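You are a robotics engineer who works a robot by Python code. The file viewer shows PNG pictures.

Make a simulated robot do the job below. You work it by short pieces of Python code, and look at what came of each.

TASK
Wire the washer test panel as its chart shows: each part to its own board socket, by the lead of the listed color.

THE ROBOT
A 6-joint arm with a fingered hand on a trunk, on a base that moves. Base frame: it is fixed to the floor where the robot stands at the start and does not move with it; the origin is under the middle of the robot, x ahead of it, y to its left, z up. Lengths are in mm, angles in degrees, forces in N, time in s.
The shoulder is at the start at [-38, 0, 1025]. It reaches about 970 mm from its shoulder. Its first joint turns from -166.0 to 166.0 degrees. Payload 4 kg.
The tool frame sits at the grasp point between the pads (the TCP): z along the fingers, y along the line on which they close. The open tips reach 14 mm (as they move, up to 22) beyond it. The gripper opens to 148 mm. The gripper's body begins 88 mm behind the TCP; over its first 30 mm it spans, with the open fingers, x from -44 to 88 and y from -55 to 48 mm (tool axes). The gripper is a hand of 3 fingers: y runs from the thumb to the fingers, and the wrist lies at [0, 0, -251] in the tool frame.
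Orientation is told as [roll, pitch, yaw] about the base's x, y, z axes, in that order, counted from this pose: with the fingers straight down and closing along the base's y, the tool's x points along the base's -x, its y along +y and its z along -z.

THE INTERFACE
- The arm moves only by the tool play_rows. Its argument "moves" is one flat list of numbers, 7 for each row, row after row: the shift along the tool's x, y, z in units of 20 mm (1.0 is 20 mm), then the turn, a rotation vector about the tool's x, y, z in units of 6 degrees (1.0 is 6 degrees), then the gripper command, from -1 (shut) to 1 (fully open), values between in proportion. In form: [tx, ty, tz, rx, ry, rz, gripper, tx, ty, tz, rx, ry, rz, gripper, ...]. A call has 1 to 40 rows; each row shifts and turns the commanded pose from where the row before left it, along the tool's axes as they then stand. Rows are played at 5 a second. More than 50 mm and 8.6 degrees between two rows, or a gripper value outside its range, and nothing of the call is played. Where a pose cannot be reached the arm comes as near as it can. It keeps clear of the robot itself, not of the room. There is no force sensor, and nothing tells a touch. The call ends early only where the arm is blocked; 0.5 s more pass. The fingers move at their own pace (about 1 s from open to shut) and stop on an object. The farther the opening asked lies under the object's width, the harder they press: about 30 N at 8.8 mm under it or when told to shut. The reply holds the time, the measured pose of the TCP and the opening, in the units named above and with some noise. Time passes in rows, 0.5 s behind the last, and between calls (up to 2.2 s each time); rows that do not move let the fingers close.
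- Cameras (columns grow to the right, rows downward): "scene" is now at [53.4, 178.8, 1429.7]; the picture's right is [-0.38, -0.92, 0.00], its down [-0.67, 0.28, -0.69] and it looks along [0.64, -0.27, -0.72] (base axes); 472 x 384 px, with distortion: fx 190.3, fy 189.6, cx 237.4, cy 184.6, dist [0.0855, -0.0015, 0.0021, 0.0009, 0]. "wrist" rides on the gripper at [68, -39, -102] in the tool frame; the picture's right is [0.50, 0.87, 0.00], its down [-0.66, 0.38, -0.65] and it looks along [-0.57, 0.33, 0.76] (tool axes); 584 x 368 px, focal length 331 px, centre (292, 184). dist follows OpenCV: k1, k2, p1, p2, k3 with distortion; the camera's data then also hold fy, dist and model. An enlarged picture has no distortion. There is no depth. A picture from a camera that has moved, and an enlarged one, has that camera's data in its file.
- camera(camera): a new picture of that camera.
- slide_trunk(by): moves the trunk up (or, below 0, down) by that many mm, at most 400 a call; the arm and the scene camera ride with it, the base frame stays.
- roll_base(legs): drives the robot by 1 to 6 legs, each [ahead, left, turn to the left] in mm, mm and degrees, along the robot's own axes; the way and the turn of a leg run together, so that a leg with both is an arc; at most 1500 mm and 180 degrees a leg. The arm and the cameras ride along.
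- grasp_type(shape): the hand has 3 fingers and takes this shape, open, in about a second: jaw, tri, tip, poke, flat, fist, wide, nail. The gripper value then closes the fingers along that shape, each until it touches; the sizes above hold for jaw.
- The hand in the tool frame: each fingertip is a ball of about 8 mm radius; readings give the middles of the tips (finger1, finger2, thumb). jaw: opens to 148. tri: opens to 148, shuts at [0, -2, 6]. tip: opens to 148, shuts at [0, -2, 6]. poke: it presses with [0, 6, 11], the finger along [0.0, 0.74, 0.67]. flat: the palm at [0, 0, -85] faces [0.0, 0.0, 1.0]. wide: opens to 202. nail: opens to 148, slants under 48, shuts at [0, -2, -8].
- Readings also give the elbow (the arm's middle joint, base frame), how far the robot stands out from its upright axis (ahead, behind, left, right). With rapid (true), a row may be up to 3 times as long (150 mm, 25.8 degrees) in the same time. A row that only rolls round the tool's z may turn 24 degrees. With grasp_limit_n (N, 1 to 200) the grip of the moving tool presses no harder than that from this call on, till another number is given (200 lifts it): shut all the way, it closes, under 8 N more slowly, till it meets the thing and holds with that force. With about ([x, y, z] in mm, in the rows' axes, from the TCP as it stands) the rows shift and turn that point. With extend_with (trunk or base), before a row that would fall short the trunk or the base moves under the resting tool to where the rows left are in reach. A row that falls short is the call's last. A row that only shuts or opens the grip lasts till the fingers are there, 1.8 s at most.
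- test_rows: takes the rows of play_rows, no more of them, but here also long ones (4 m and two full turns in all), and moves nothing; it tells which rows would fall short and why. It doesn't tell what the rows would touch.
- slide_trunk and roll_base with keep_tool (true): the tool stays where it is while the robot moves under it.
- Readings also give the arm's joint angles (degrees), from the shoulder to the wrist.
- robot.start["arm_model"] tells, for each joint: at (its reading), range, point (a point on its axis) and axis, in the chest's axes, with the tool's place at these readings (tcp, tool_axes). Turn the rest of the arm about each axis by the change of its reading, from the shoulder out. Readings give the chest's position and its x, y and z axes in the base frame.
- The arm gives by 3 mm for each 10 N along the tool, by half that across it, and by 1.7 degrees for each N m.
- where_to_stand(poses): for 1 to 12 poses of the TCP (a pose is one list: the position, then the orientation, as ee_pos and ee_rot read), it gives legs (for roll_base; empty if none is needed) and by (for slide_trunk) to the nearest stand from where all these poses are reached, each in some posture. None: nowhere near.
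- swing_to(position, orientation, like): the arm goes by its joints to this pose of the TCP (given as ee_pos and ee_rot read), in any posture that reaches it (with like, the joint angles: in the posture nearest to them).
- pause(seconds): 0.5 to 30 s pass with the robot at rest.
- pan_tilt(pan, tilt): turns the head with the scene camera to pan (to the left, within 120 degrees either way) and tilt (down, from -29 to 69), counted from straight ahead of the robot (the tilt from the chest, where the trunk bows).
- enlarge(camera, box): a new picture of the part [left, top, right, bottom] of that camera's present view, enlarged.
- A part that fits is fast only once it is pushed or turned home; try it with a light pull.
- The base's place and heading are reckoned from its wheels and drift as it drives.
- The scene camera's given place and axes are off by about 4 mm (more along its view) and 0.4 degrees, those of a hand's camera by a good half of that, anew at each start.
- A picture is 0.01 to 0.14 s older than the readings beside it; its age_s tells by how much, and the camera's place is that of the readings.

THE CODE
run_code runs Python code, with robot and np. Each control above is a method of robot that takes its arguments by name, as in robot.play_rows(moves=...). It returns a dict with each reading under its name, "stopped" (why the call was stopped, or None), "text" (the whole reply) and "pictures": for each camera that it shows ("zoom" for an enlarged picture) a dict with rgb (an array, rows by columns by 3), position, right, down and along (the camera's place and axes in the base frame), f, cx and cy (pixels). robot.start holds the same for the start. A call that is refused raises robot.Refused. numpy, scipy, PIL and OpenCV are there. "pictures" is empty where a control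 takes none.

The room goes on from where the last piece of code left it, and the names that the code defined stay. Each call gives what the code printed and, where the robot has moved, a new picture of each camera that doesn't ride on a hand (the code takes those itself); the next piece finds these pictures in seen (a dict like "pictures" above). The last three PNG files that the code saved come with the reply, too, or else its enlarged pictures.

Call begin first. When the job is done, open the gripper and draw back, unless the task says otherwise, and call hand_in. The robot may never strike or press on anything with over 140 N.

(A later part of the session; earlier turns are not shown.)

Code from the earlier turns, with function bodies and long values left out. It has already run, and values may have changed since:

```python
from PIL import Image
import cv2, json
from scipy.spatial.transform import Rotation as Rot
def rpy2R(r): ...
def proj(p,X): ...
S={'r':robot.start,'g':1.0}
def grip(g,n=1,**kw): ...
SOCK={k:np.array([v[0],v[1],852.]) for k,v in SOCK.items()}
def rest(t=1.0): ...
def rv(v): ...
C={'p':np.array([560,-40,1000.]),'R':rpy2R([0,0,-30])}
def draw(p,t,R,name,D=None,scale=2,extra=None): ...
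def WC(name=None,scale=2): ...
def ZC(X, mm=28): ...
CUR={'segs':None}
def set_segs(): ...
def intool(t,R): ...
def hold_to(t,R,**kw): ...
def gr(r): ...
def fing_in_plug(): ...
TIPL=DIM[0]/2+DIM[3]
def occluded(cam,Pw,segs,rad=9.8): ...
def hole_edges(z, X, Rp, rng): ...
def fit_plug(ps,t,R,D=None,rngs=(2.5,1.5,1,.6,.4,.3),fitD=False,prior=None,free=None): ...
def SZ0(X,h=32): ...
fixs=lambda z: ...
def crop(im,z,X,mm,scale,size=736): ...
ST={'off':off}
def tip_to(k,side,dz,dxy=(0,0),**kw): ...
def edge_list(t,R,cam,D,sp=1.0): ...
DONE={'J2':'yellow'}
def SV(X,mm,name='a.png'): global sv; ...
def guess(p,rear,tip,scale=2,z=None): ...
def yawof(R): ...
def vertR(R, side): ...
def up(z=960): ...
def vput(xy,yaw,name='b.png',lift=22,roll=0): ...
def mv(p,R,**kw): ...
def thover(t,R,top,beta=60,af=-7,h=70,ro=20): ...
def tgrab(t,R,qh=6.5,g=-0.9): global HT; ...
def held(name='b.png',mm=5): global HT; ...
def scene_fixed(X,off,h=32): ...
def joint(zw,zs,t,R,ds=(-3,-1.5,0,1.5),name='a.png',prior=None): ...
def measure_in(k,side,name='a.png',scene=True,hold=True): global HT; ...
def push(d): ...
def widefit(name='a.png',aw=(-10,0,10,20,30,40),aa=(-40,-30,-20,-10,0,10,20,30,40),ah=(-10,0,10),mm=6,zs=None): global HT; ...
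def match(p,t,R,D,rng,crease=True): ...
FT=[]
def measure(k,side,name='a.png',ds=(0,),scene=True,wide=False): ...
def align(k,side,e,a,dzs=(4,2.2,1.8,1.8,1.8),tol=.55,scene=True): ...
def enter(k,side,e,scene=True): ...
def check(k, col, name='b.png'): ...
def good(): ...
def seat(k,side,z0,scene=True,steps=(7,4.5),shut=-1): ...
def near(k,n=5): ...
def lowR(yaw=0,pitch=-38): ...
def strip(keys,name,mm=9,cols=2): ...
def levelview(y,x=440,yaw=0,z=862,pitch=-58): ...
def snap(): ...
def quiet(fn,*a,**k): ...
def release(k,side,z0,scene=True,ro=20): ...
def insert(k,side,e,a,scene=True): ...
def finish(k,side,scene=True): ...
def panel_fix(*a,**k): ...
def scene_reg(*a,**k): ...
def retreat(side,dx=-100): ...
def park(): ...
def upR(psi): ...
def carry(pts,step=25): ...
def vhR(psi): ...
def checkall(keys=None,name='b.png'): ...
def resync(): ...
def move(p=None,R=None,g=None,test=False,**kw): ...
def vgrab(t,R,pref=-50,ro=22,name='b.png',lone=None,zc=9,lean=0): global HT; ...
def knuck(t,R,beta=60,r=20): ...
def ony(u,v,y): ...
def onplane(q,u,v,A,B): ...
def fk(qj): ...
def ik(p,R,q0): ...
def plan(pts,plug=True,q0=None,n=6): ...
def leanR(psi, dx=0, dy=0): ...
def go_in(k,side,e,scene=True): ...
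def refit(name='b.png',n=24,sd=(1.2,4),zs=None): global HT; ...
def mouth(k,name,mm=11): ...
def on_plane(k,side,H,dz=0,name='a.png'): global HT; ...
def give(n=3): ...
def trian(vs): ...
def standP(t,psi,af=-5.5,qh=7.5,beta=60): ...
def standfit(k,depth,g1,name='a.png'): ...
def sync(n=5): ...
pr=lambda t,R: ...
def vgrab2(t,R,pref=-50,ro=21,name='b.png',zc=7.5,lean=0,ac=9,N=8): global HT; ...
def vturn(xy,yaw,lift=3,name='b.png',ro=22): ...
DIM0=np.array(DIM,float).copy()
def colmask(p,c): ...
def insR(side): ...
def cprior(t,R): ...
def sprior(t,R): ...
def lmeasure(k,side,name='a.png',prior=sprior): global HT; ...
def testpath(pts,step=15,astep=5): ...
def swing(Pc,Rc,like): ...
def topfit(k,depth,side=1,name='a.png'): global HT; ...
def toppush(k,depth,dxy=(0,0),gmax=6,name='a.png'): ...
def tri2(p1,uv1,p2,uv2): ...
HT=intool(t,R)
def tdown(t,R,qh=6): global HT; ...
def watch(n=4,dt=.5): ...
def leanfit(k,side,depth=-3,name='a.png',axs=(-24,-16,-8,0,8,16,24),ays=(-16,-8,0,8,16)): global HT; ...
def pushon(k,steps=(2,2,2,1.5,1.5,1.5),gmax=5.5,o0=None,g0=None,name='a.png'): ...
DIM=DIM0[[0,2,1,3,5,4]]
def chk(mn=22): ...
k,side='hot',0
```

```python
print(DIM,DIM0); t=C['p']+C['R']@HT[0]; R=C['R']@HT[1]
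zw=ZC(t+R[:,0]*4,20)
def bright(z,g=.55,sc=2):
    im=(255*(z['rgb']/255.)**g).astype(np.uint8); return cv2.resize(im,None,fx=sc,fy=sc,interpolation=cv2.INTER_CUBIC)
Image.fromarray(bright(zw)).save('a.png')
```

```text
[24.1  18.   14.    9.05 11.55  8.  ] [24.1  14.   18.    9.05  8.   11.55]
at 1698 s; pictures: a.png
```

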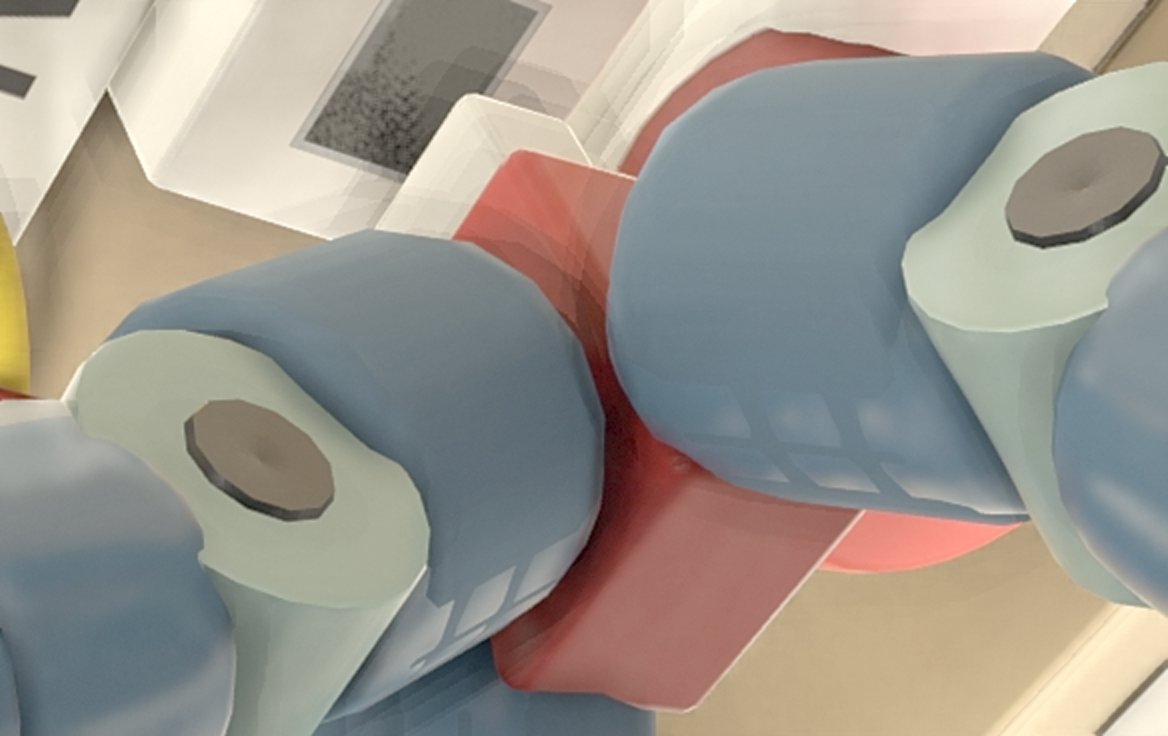

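```python
from scipy.optimize import least_squares as lsq
def manfit(zw,t,R,lines,pts=(),wp=.3,rr=.25):
    def f(x):
        R1=rv(x[3:]*.02)@R; t1=t+x[:3]; r=[]
        for A,B,pp in lines:
            a_,b_=proj(zw,t1+R1@np.array(A))*2,proj(zw,t1+R1@np.array(B))*2; d=(b_-a_)/np.linalg.norm(b_-a_); n=np.array([-d[1],d[0]])
            r+=[(np.array(p_)-a_)@n/2 for p_ in pp]
        for A,p_ in pts: r+=list((proj(zw,t1+R1@np.array(A))*2-p_)/5)
        return np.r_[r,sprior(t1,R1)*.25/wp]
    s=lsq(f,np.zeros(6)); J=s.jac; print('res',s.fun.round(1),'sd',np.sqrt(np.diag(np.linalg.inv(J.T@J))).round(2))
    return t+s.x[:3],rv(s.x[3:]*.02)@R
ra=.25; A1=21.1-ra; tw=5.78-ra; th=4-ra; A2=12.05-ra; bw=9-ra; bh=7-ra
lines=[((A1,-tw,th),(A1,tw,th),[(378,228),(455,103)]),((A1,-tw,th),(A1,-tw,-th),[(480,95),(560,120)]),((A1,-tw,-th),(A2,-tw,-th),[(572,130),(588,163)]),
((A2,-bw,bh),(A2,bw,bh),[(455,237),(508,157)]),((A2,-bw,bh),(A2,-bw,-bh),[(530,151),(632,176)]),((-A2,-bw,-bh),(-A2,bw,-bh),[(858,512),(700,706)]),
((-A2,bw,bh),(-A2,bw,-bh),[(520,689),(685,710)]),((-A2,bw,bh),(A2,bw,bh),[(492,640),(499,675)])]
t1,R1=manfit(zw,t,R,lines,[((-A2,-bw,bh),(682,465))])
HT=intool(t1,R1); set_segs(); draw(zw,t1,R1,'a.png'); X=SOCK[k]+ST['off']
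print(t1+R1[:,0]*TIPL-X,np.degrees(Rot.from_matrix(R1@insR(0).T).as_rotvec()),fing_in_plug())
cam=np.array(zw['position']); u=X-cam; print('ray',u/np.linalg.norm(u))
```

```text
res [ 0.4  1.6 -1.7 -0.7 -0.7  1.1 -2.6 -2.7  3.3  1.7  3.   1.4 -1.2  0.4  3.3 -1.5  2.9 -3.3 -7.2] sd [0.21 0.15 0.22 0.23 0.26 0.39]
[ 1.33 -1.75  7.39] [1.57 2.57 1.98] [[-8.4, -16.6, 5.0], [-8.8, 12.2, 5.5], [-5.5, -1.1, 14.2]]
ray [ 0.55 -0.36 -0.76]
at 1698 s; pictures: a.png
```

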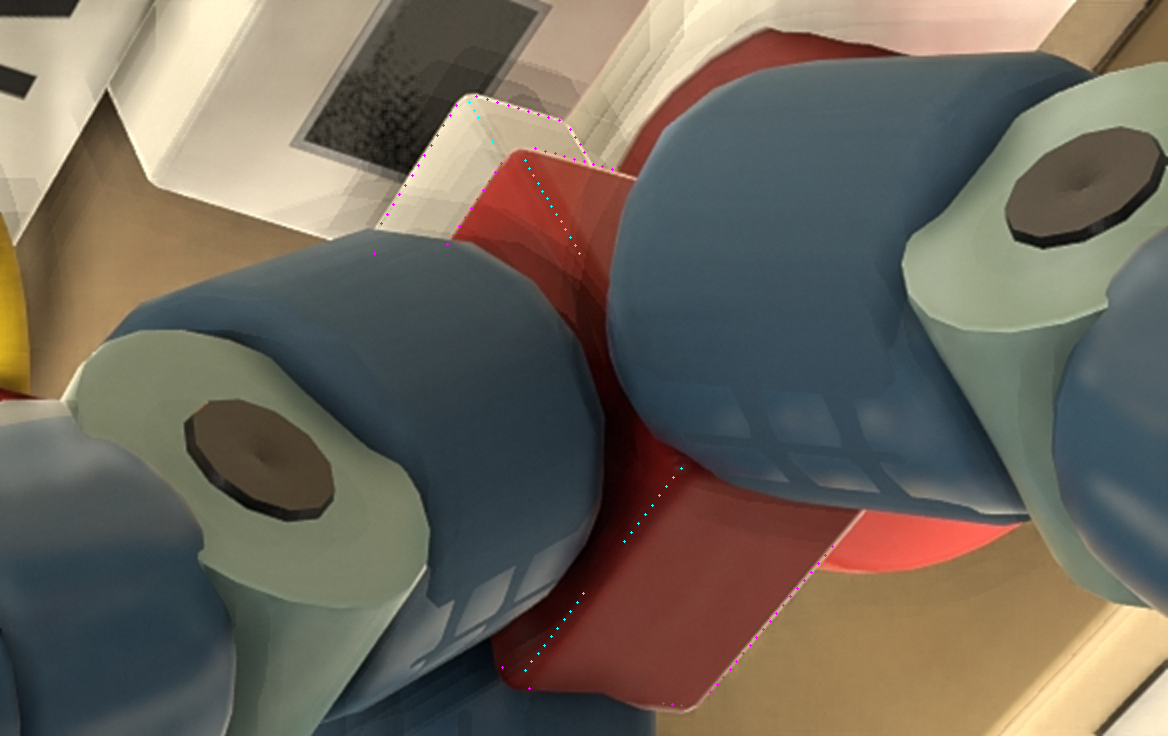

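```python
u=u/np.linalg.norm(u); HT=intool(t1-1.3*u,R1)
def rayto(k,side,z,**kw): return tip_to(k,side,z,dxy=(u[0]/u[2]*z,u[1]/u[2]*z),**kw)
rayto(k,side,2.5,n=4); rest(.5); chk()
set_segs(); CUR['plug']=(C['p']+C['R']@HT[0],C['R']@HT[1]); ST['off']=panel_fix(near(k,7),ST['off'],ref=k)
def mview(k,mm=9):
    z=ZC(SOCK[k]+ST['off']+[0,0,1],mm); return z,bright(z,.7)
z_,im=mview(k); Image.fromarray(im).save('a.png')
```

```text
off [-1.3  0.2  1.3] {}
at 1700 s; pictures: scene, a.png
```

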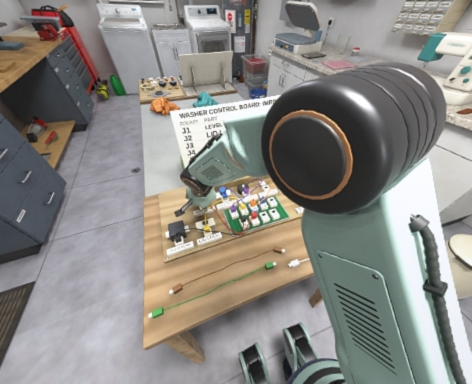

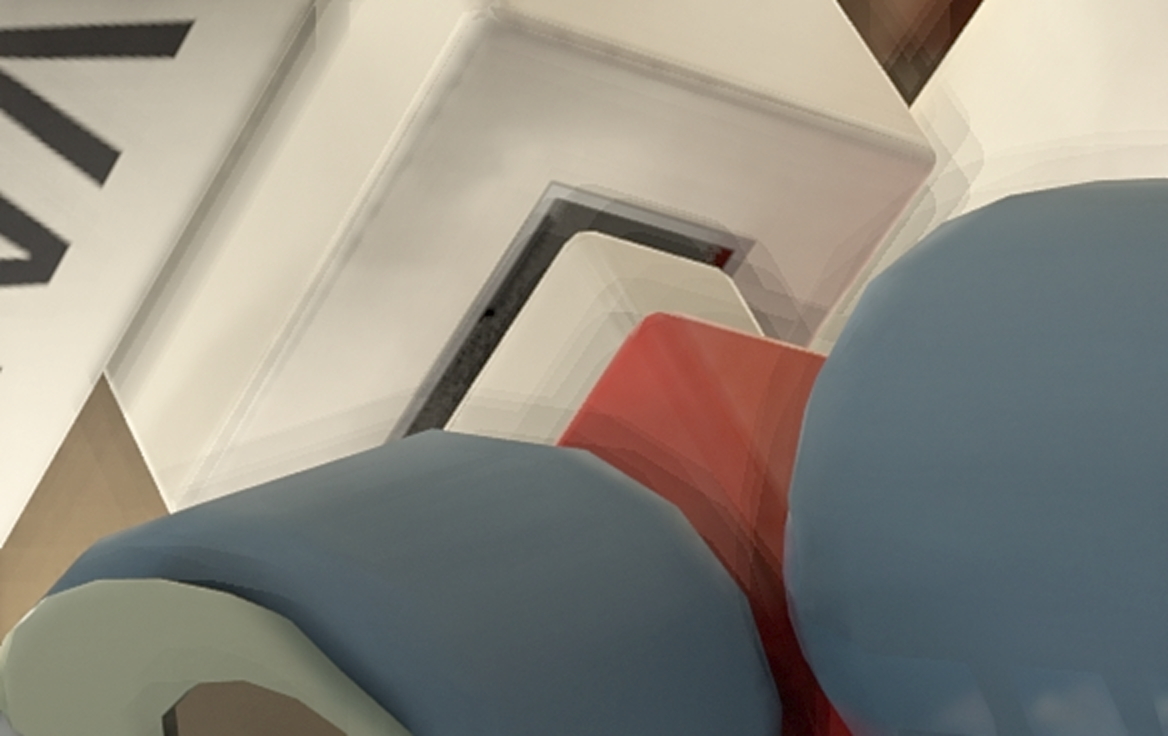

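```python
g0=give(2)
move(C['p']+[-1.1,.5,0],n=2); move(C['p']+[1.8,-1.2,-2.5],n=3); rest(.5); chk(); z_,im=mview(k); Image.fromarray(im).save('a.png'); print(give(2)-g0)
```

```text
[-0.8 -0.4 -1.4]
at 1704 s; pictures: scene, a.png
```

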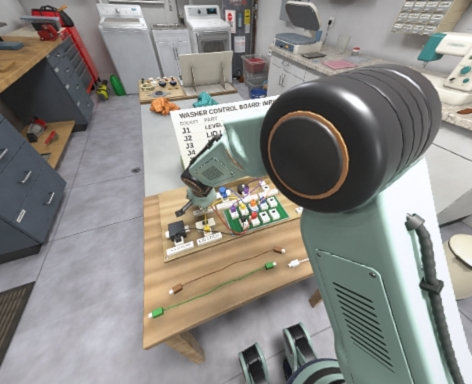

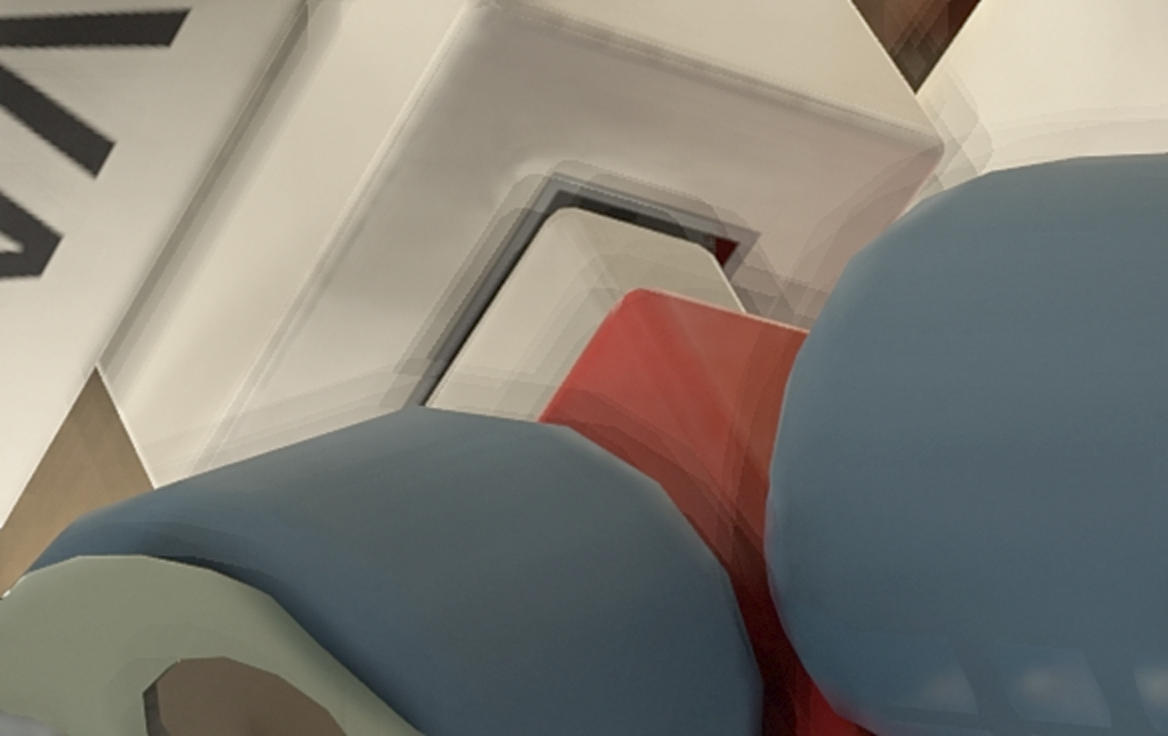

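```python
move(C['p']+[1.0,-.65,-1.5],n=3); rest(.5); chk(); z_,im=mview(k); Image.fromarray(im).save('a.png'); print(give(2)-g0)
```

```text
[-0.4 -0.5 -1.3]
at 1706 s; pictures: scene, a.png
```

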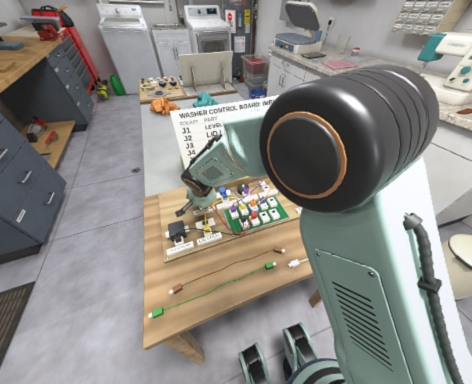

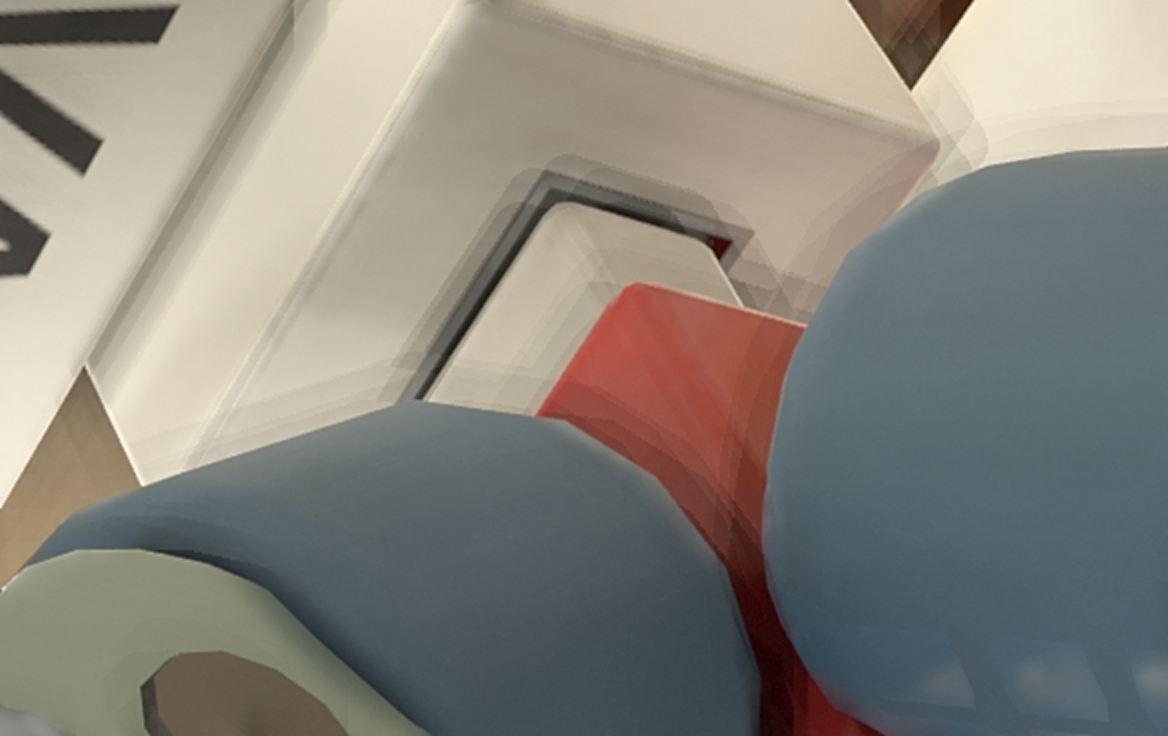

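```python
move(C['p']+[.85,-.6,-1.3],n=3); rest(.5); chk(); z_,im=mview(k); Image.fromarray(im).save('a.png'); print(give(2)-g0)
```

```text
[ 0.7 -0.3 -1.2]
at 1709 s; pictures: scene, a.png
```

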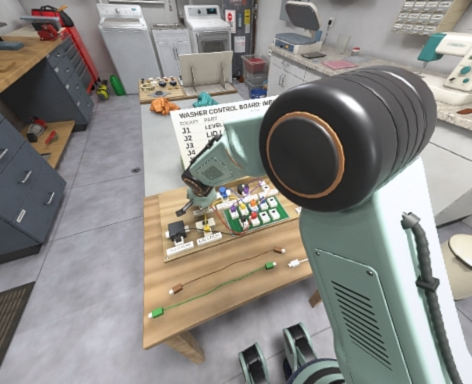

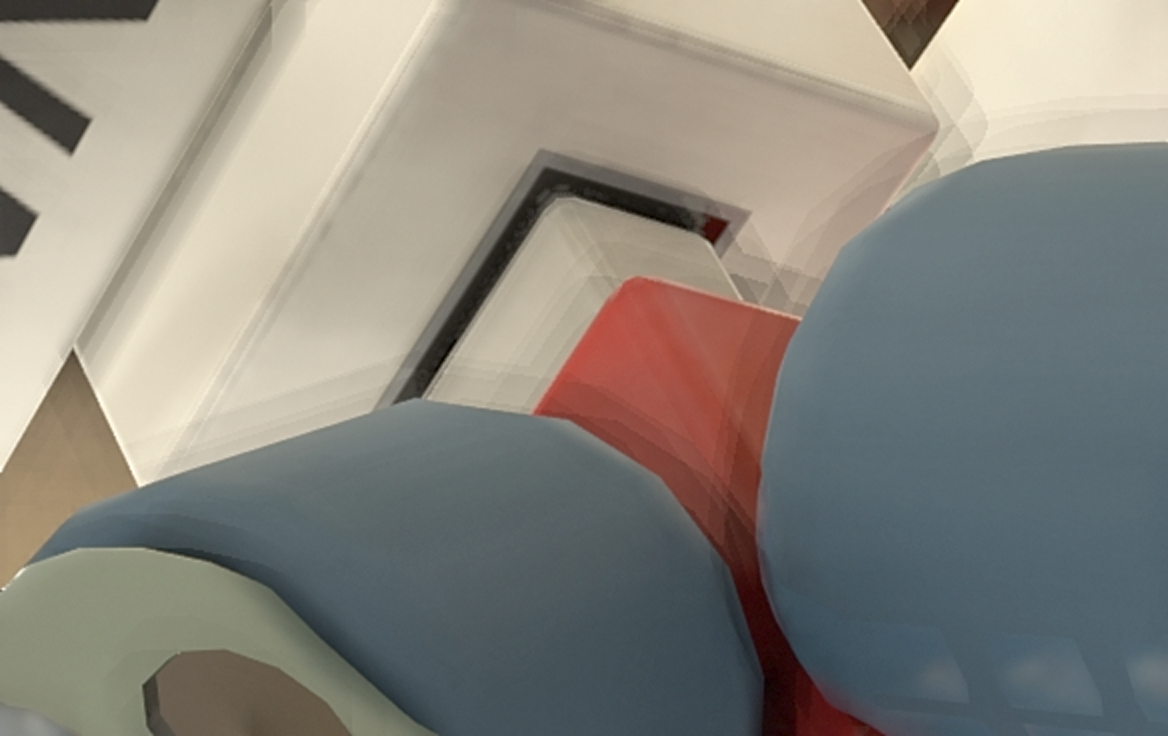

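```python
move(C['p']+[-.5,.4,-1.5],n=3); rest(.5); chk(); z_,im=mview(k); Image.fromarray(im).save('a.png'); print(give(2)-g0)
```

```text
[-1.2  0.4  0.4]
at 1711 s; pictures: scene, a.png
```

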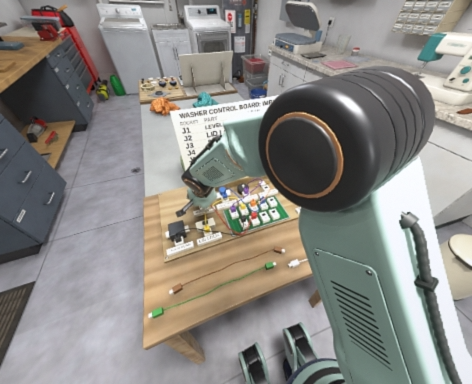

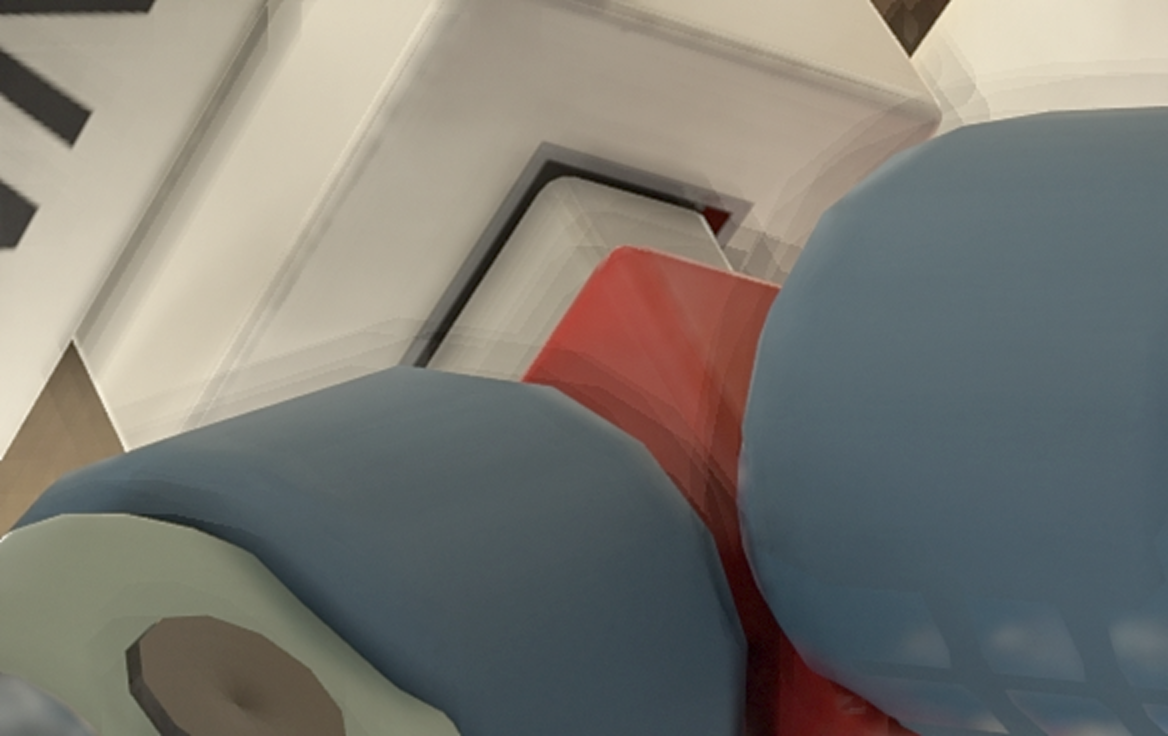

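```python
move(C['p']+[.8,-.2,-2.5],n=3); rest(.5); chk(); z_,im=mview(k); Image.fromarray(im).save('a.png'); print(give(2)-g0); WC('b.png')
```

```text
[-1.4 -0.5  1.3]
at 1714 s; pictures: scene, a.png, b.png
```

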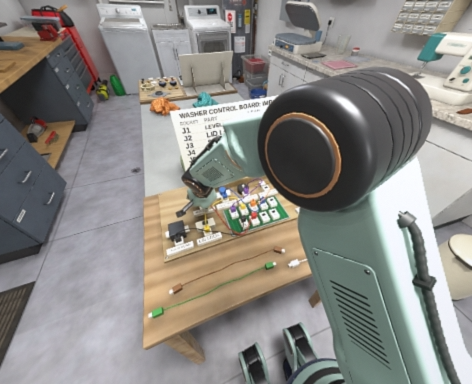

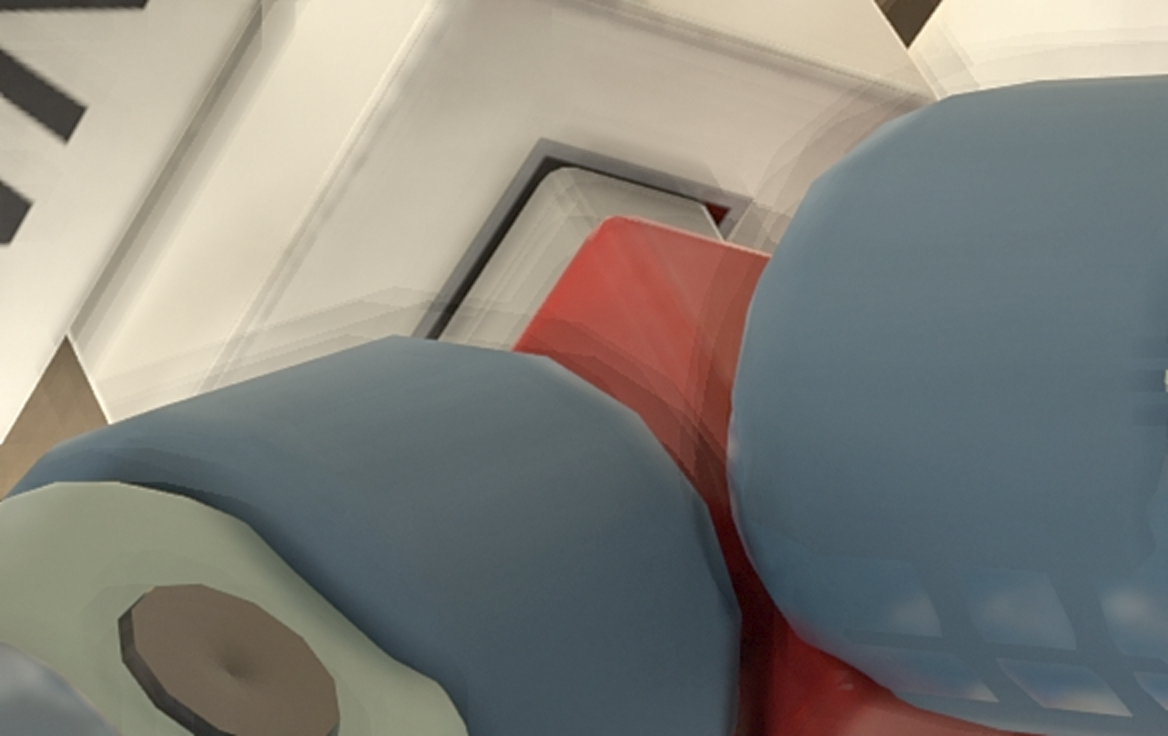

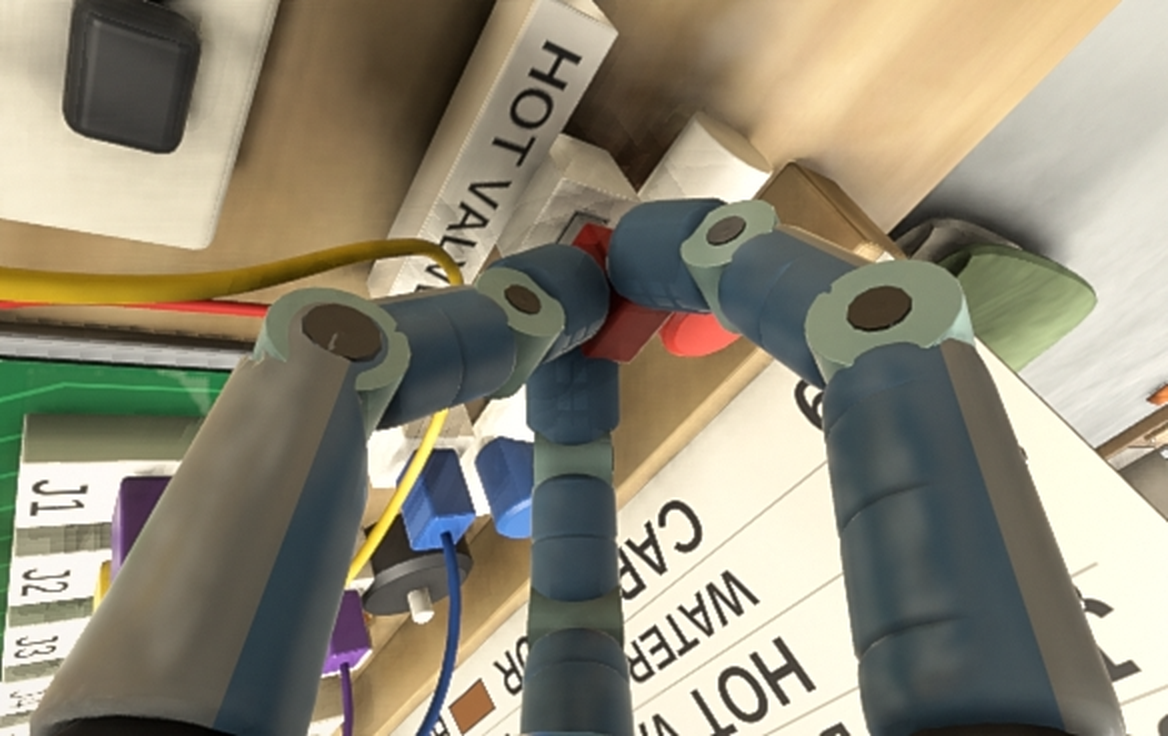

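```python
ims=[]
for i in range(2):
    move(C['p']+[.9,0,-1.8],n=3); rest(.5); z_=ZC(C['p']+C['R']@HT[0]+[0,0,-6],20); ims.append(bright(z_,.7,1)); print(give(2)-g0,S['r']['fingertips'])
Image.fromarray(np.hstack(ims)).save('b.png'); z_,im=mview(k); Image.fromarray(im).save('a.png')
```

```text
[-1.5  0.3  1. ] [[14.5, 7.4, 6.3], [-13.5, 6.0, 5.7], [0.0, -3.1, 5.1]]
[-1.8 -0.1  1.7] [[14.5, 7.4, 6.3], [-13.5, 6.0, 5.7], [-0.4, -1.9, 4.4]]
at 1718 s; pictures: scene, b.png, a.png
```

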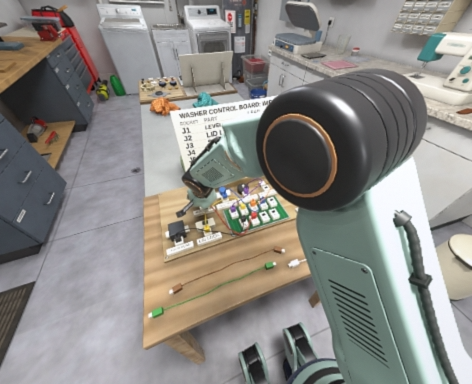

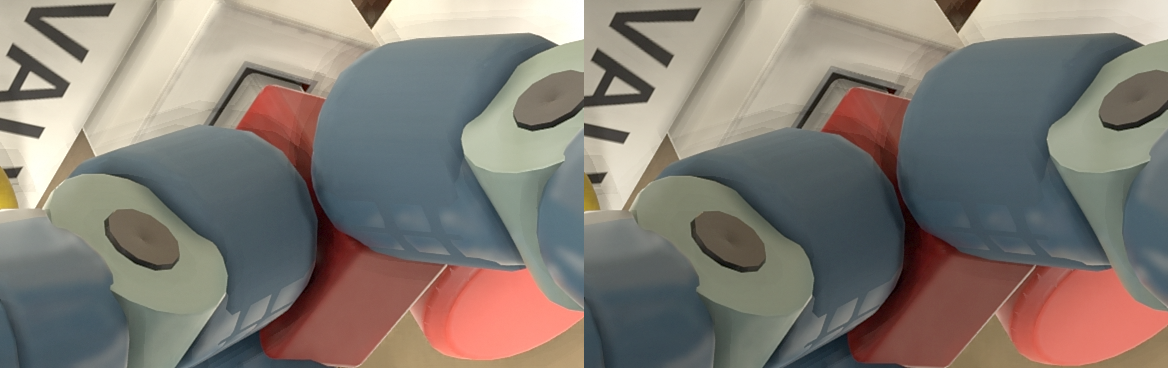

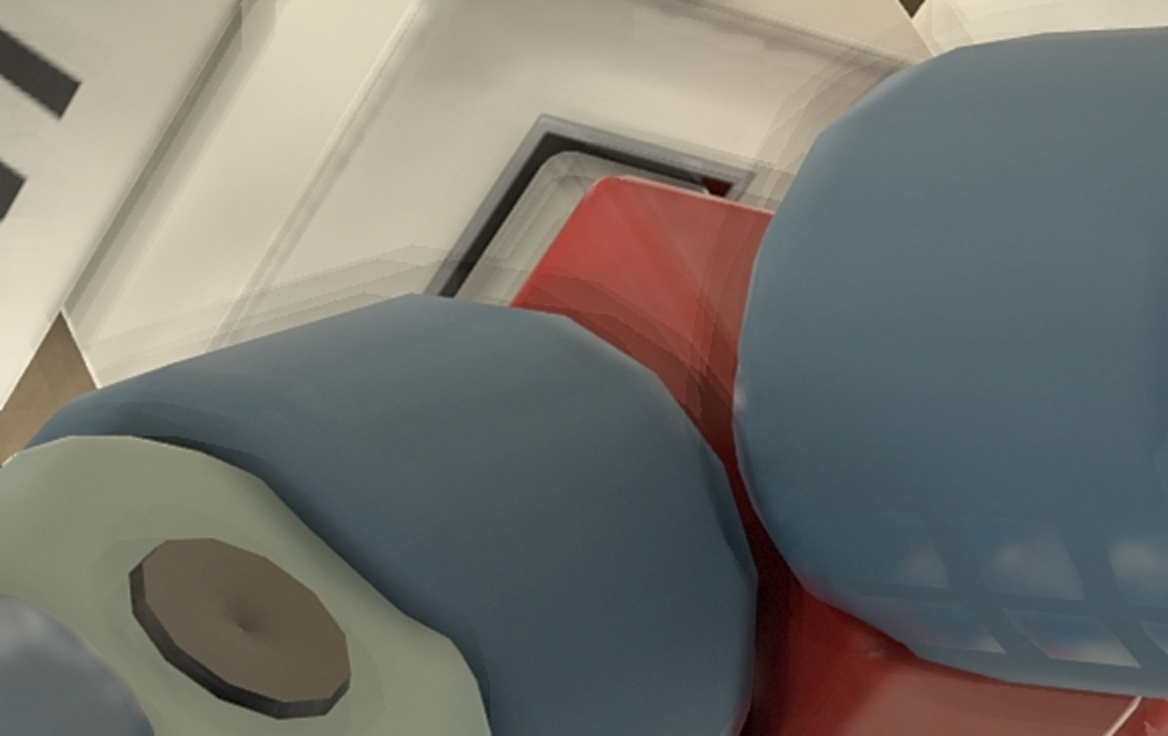

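```python
move(C['p']+[-1.5,0,1.5],n=2)
grip(gr(19),grasp_limit_n=200); grip(gr(23)); rest(.5); print(S['r']['fingertips'],give(2)-g0)
WC('b.png'); ST['off']=np.array([-1.3,.2,0.]); t,R=leanfit(k,0,depth=-5,axs=(-5,0,5),ays=(-5,0,5))
```

```text
[[20.1, 11.5, 5.9], [-20.8, 11.4, 6.7], [0.0, -23.3, 6.0]] [ 1.7  0.  -2.3]
tip [ 1.18 -0.55 -4.81] tilt [ 1.18 -0.34 -0.35] (0.93, 67, [67]) centre [ 1.05 -0.99 16.28]
at 1722 s; pictures: scene, b.png, a.png
```

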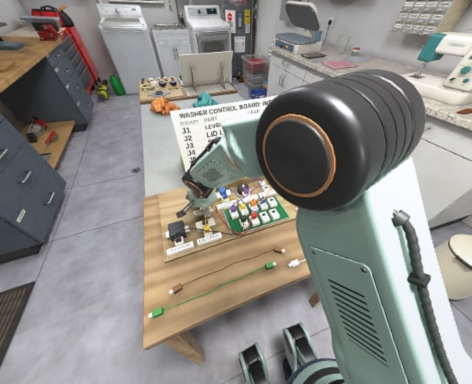

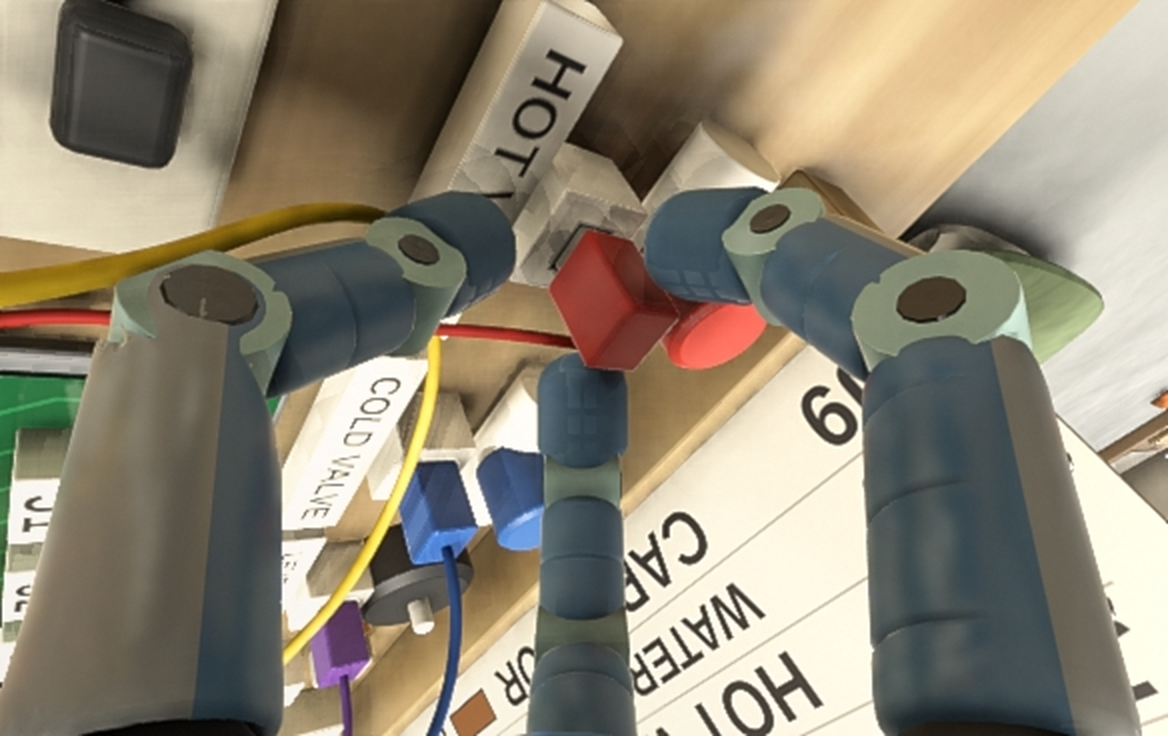

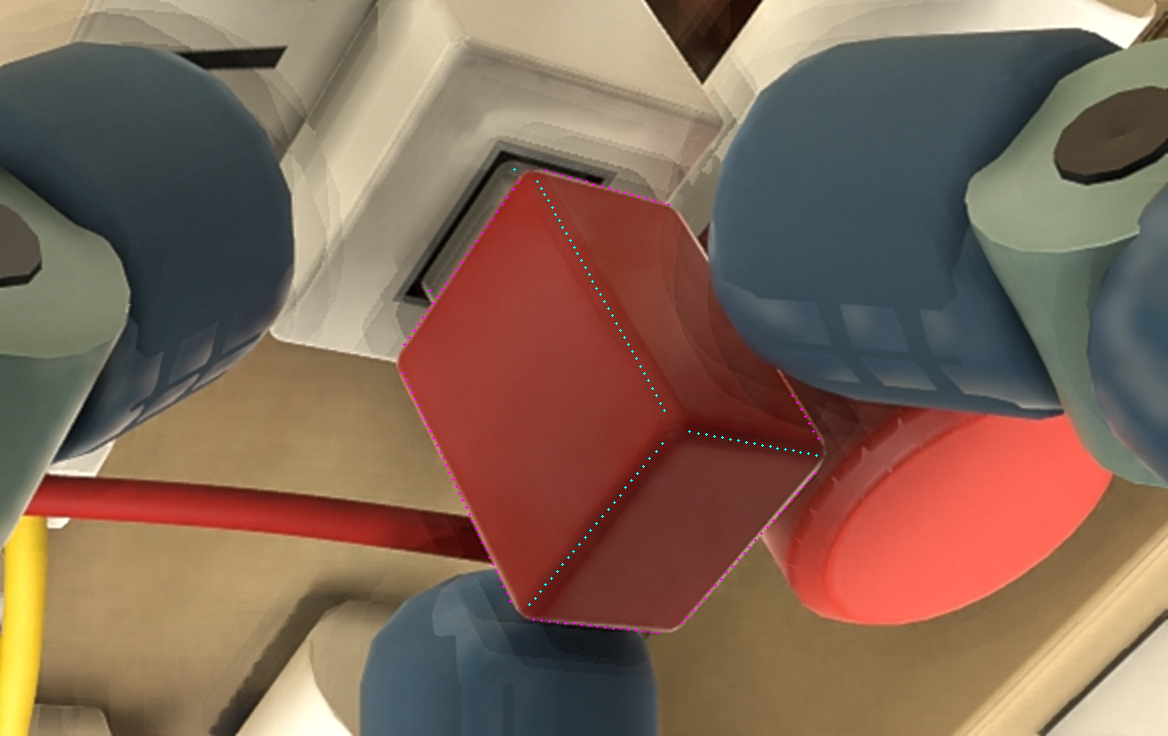

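```python
move(C['p']+[-2,0,14],step=5); move(C['p']+[0,0,14],step=7)
top=SOCK[k][2]+TIPL+12.05-4.8
Rv=rpy2R([0,0,-90]); mv([SOCK[k][0],SOCK[k][1],top+32],Rv,step=6,astep=4); rest(.5)
set_segs(); CUR['plug']=(SOCK[k]+[0,0,TIPL-4.8],insR(0)); ST['off']=panel_fix(near(k,12),np.zeros(3),ref=k)
t,R=leanfit(k,0,depth=-5,axs=(-8,0,8),ays=(-8,0,8)); WC('b.png')
```

```text
off [-1.7 -0.2 -0. ] {'probe': 56} tip [ 1.25 -0.42 -4.76] tilt [-0.32 -0.69 -0.23] (0.93, 82, [82]) centre [ 1.   -0.3  16.34]
at 1726 s; pictures: scene, a.png, b.png
```

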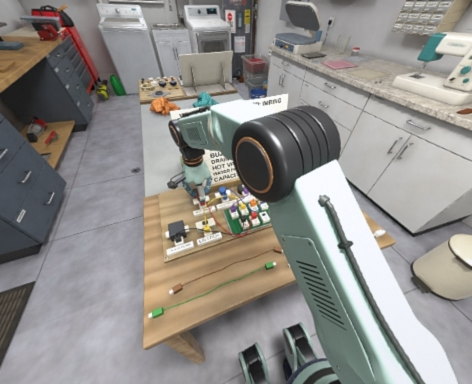

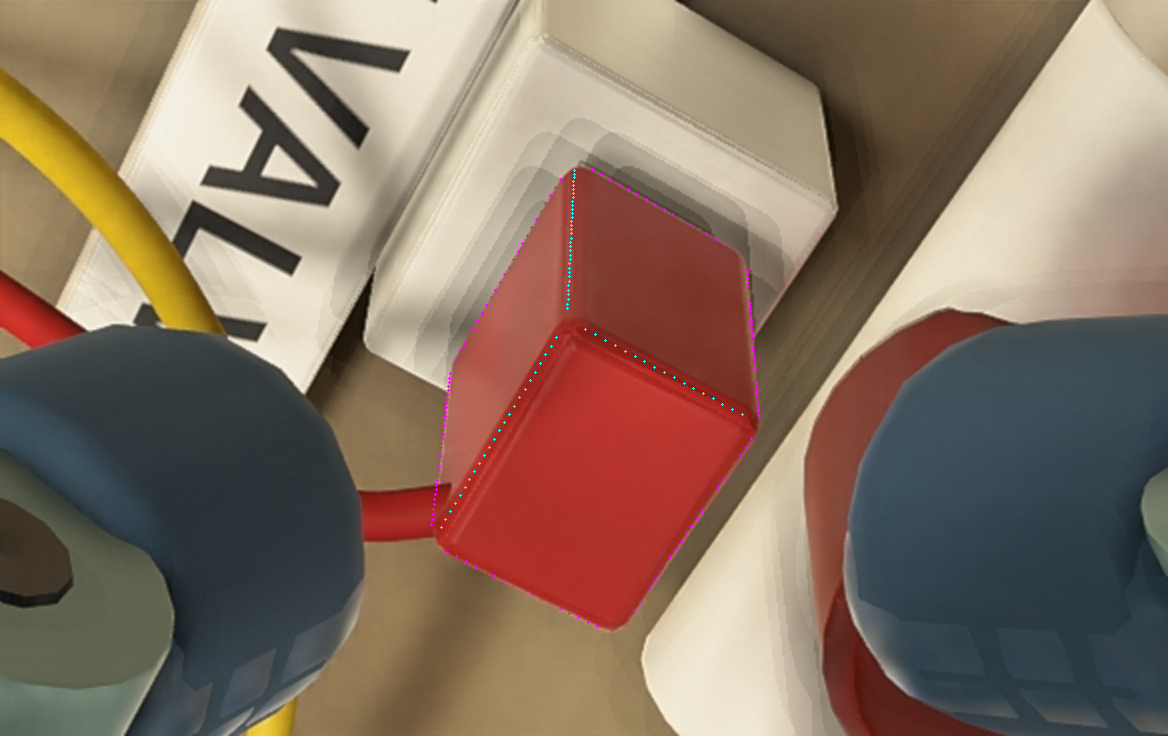

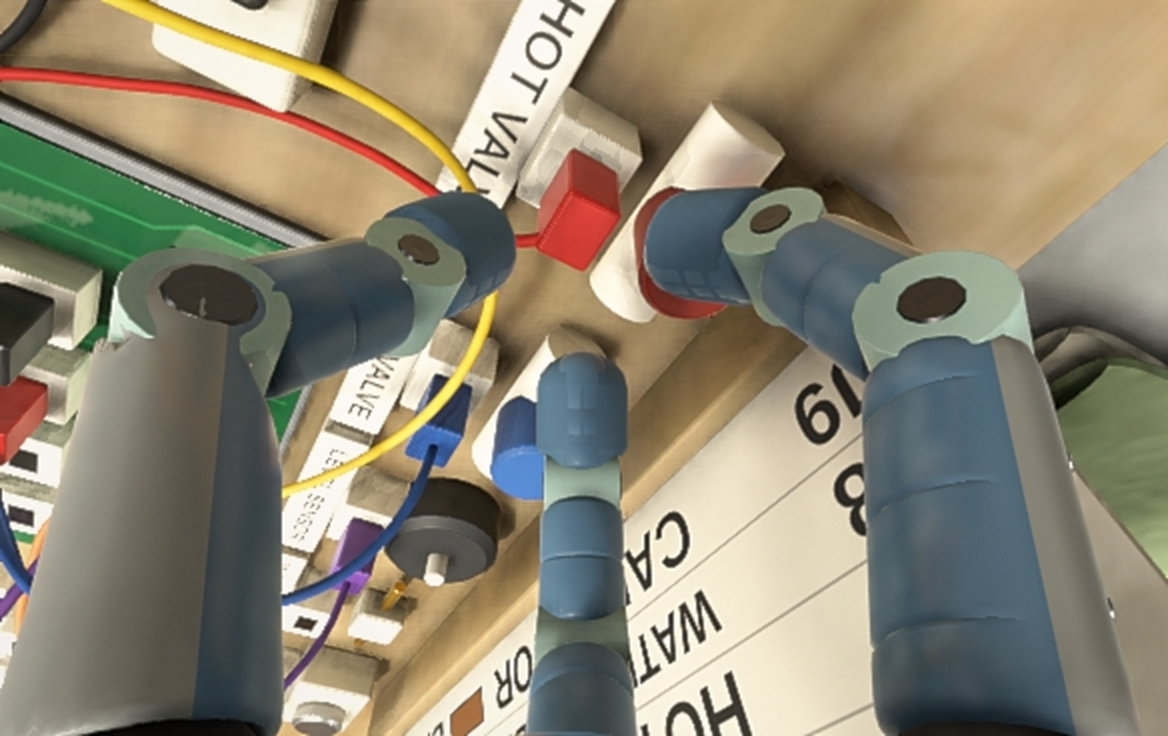

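```python
def toppush2(k,t,R,gmax=5.5,name='a.png',steps=(4,2.5,2,2,1.5,1.5,1.5,1.5)):
    tp=t-R[:,0]*12.05; X=SOCK[k]+ST['off']
    move([tp[0],tp[1],tp[2]+19],step=5); grip(-1,grasp_limit_n=7); rest(.5); g0=give(3); ims=[mouth(k,0,20)]; hist=[]
    for i,d in enumerate(steps):
        move(C['p']+[0,0,-d],n=2); gv=(give(2)-g0); act=C['p'][2]+gv[2]
        print('cmd %.1f give %s depth~%.1f'%(C['p'][2],gv.round(1),act-16.3-X[2]-33.15)); ims.append(mouth(k,0,20))
        if gv[2]>gmax: break
    ims=[ims[0]]+ims[-3:]; ims+= [ims[0]*0]*(4-len(ims)); Image.fromarray(np.vstack([np.hstack(ims[:2]),np.hstack(ims[2:])])).save(name)
    move(C['p']+[0,0,gv[2]+2],n=3); move(C['p']+[0,0,8],n=2); grip(gr(21),grasp_limit_n=200); rest(.5)
toppush2(k,t,R)
t,R=leanfit(k,0,depth=-9.3,name='b.png',axs=(0,),ays=(-2,0,2))
```

```text
cmd 898.2 give [-0.6  0.1  0.8] depth~-5.3
cmd 895.7 give [-0.4  0.4  3. ] depth~-5.6
cmd 893.7 give [-0.2  0.4  4.9] depth~-5.7
cmd 891.7 give [ 0.2 -0.2  4.3] depth~-8.3
cmd 890.2 give [-0.5  1.   3.1] depth~-11.0
cmd 888.7 give [-0.5  1.   4.2] depth~-11.4
cmd 887.2 give [-0.5  0.4  5.5] depth~-11.6
cmd 885.7 give [-0.3  0.4  6.8] depth~-11.8
tip [ 1.44  0.02 -9.45] tilt [ 0.23 -0.46 -0.28] (0.99, 82, [82]) centre [ 1.27 -0.07 11.65]
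at 1746 s; pictures: scene, a.png, b.png
```

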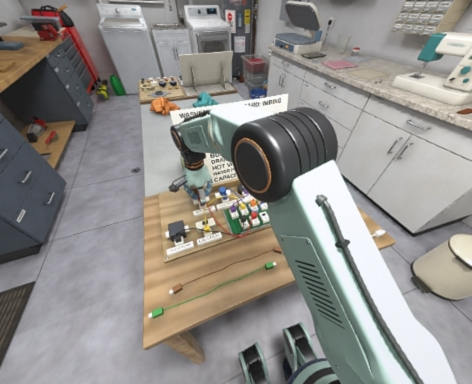

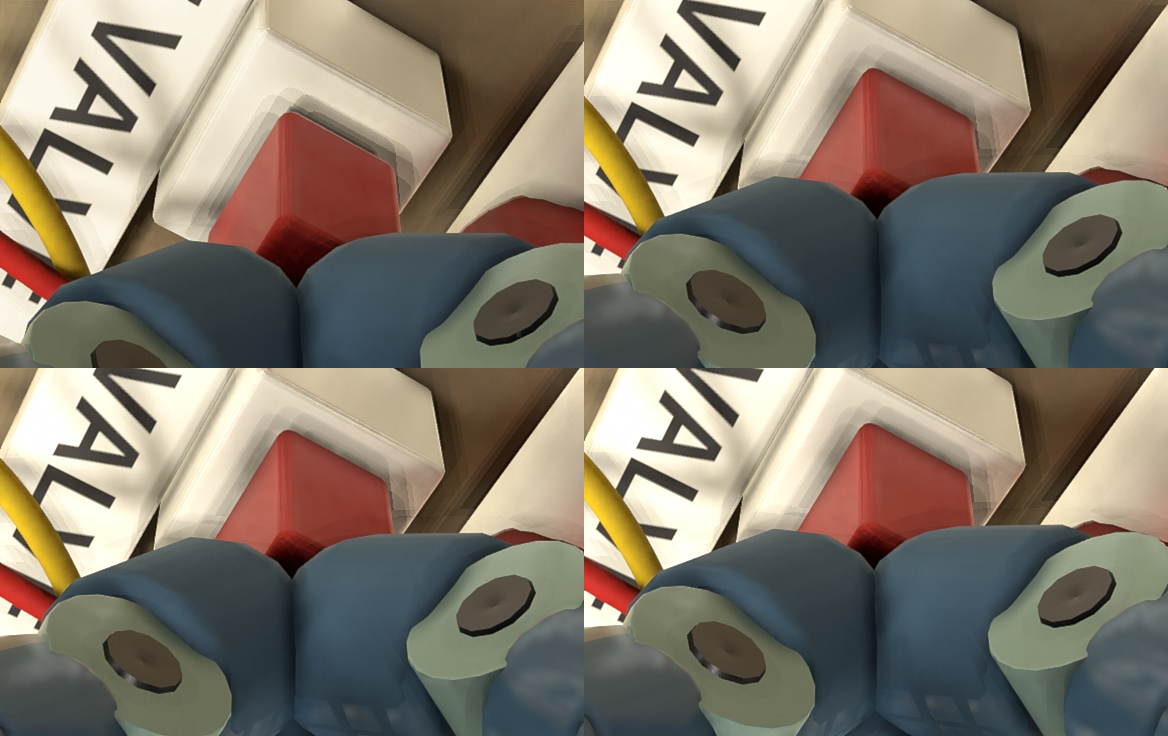

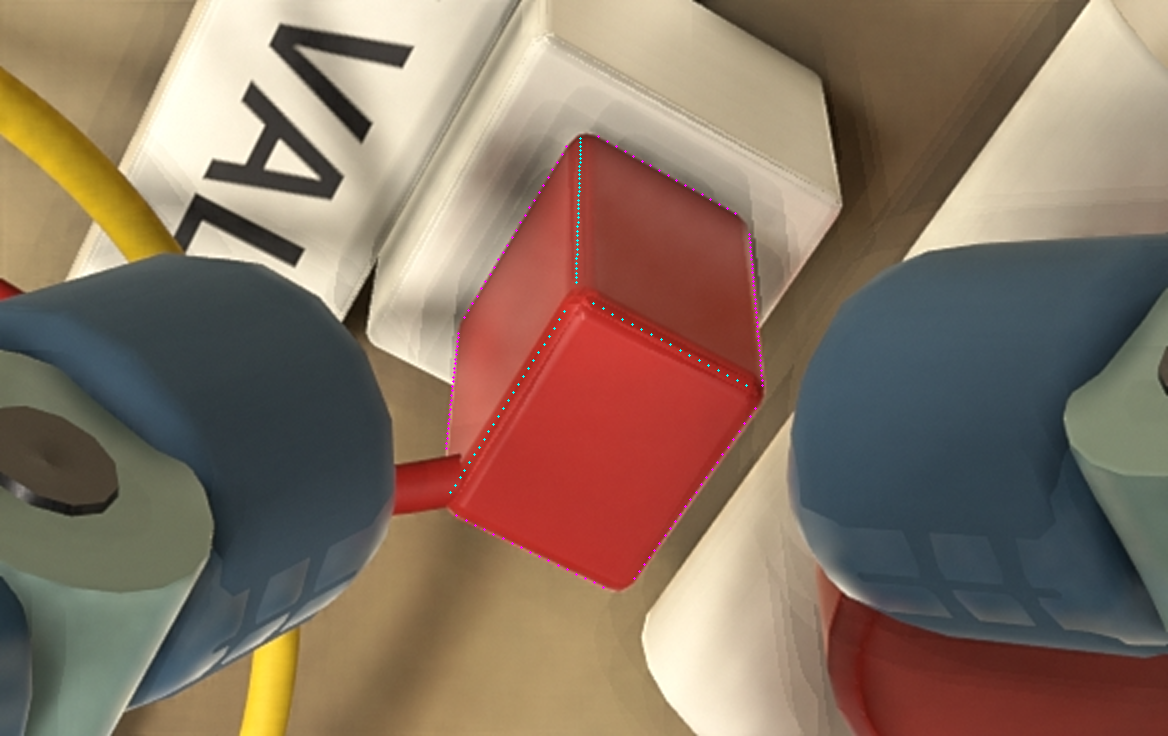

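```python
DONE['hot']='red'; DIM=DIM0.copy(); ST['pw']=1.5
move(C['p']+[0,0,40],step=12); mv([715,147,1030],Rv,step=25); mv([540,60,1040],[0,0,-60]); 
mv([490,-280,1080],[0,0,-30]); rest(.5)
SV([660,30,880],170,'b.png'); SV([520,-220,830],200,'a.png')
```

```text
at 1753 s; pictures: scene, b.png, a.png
```

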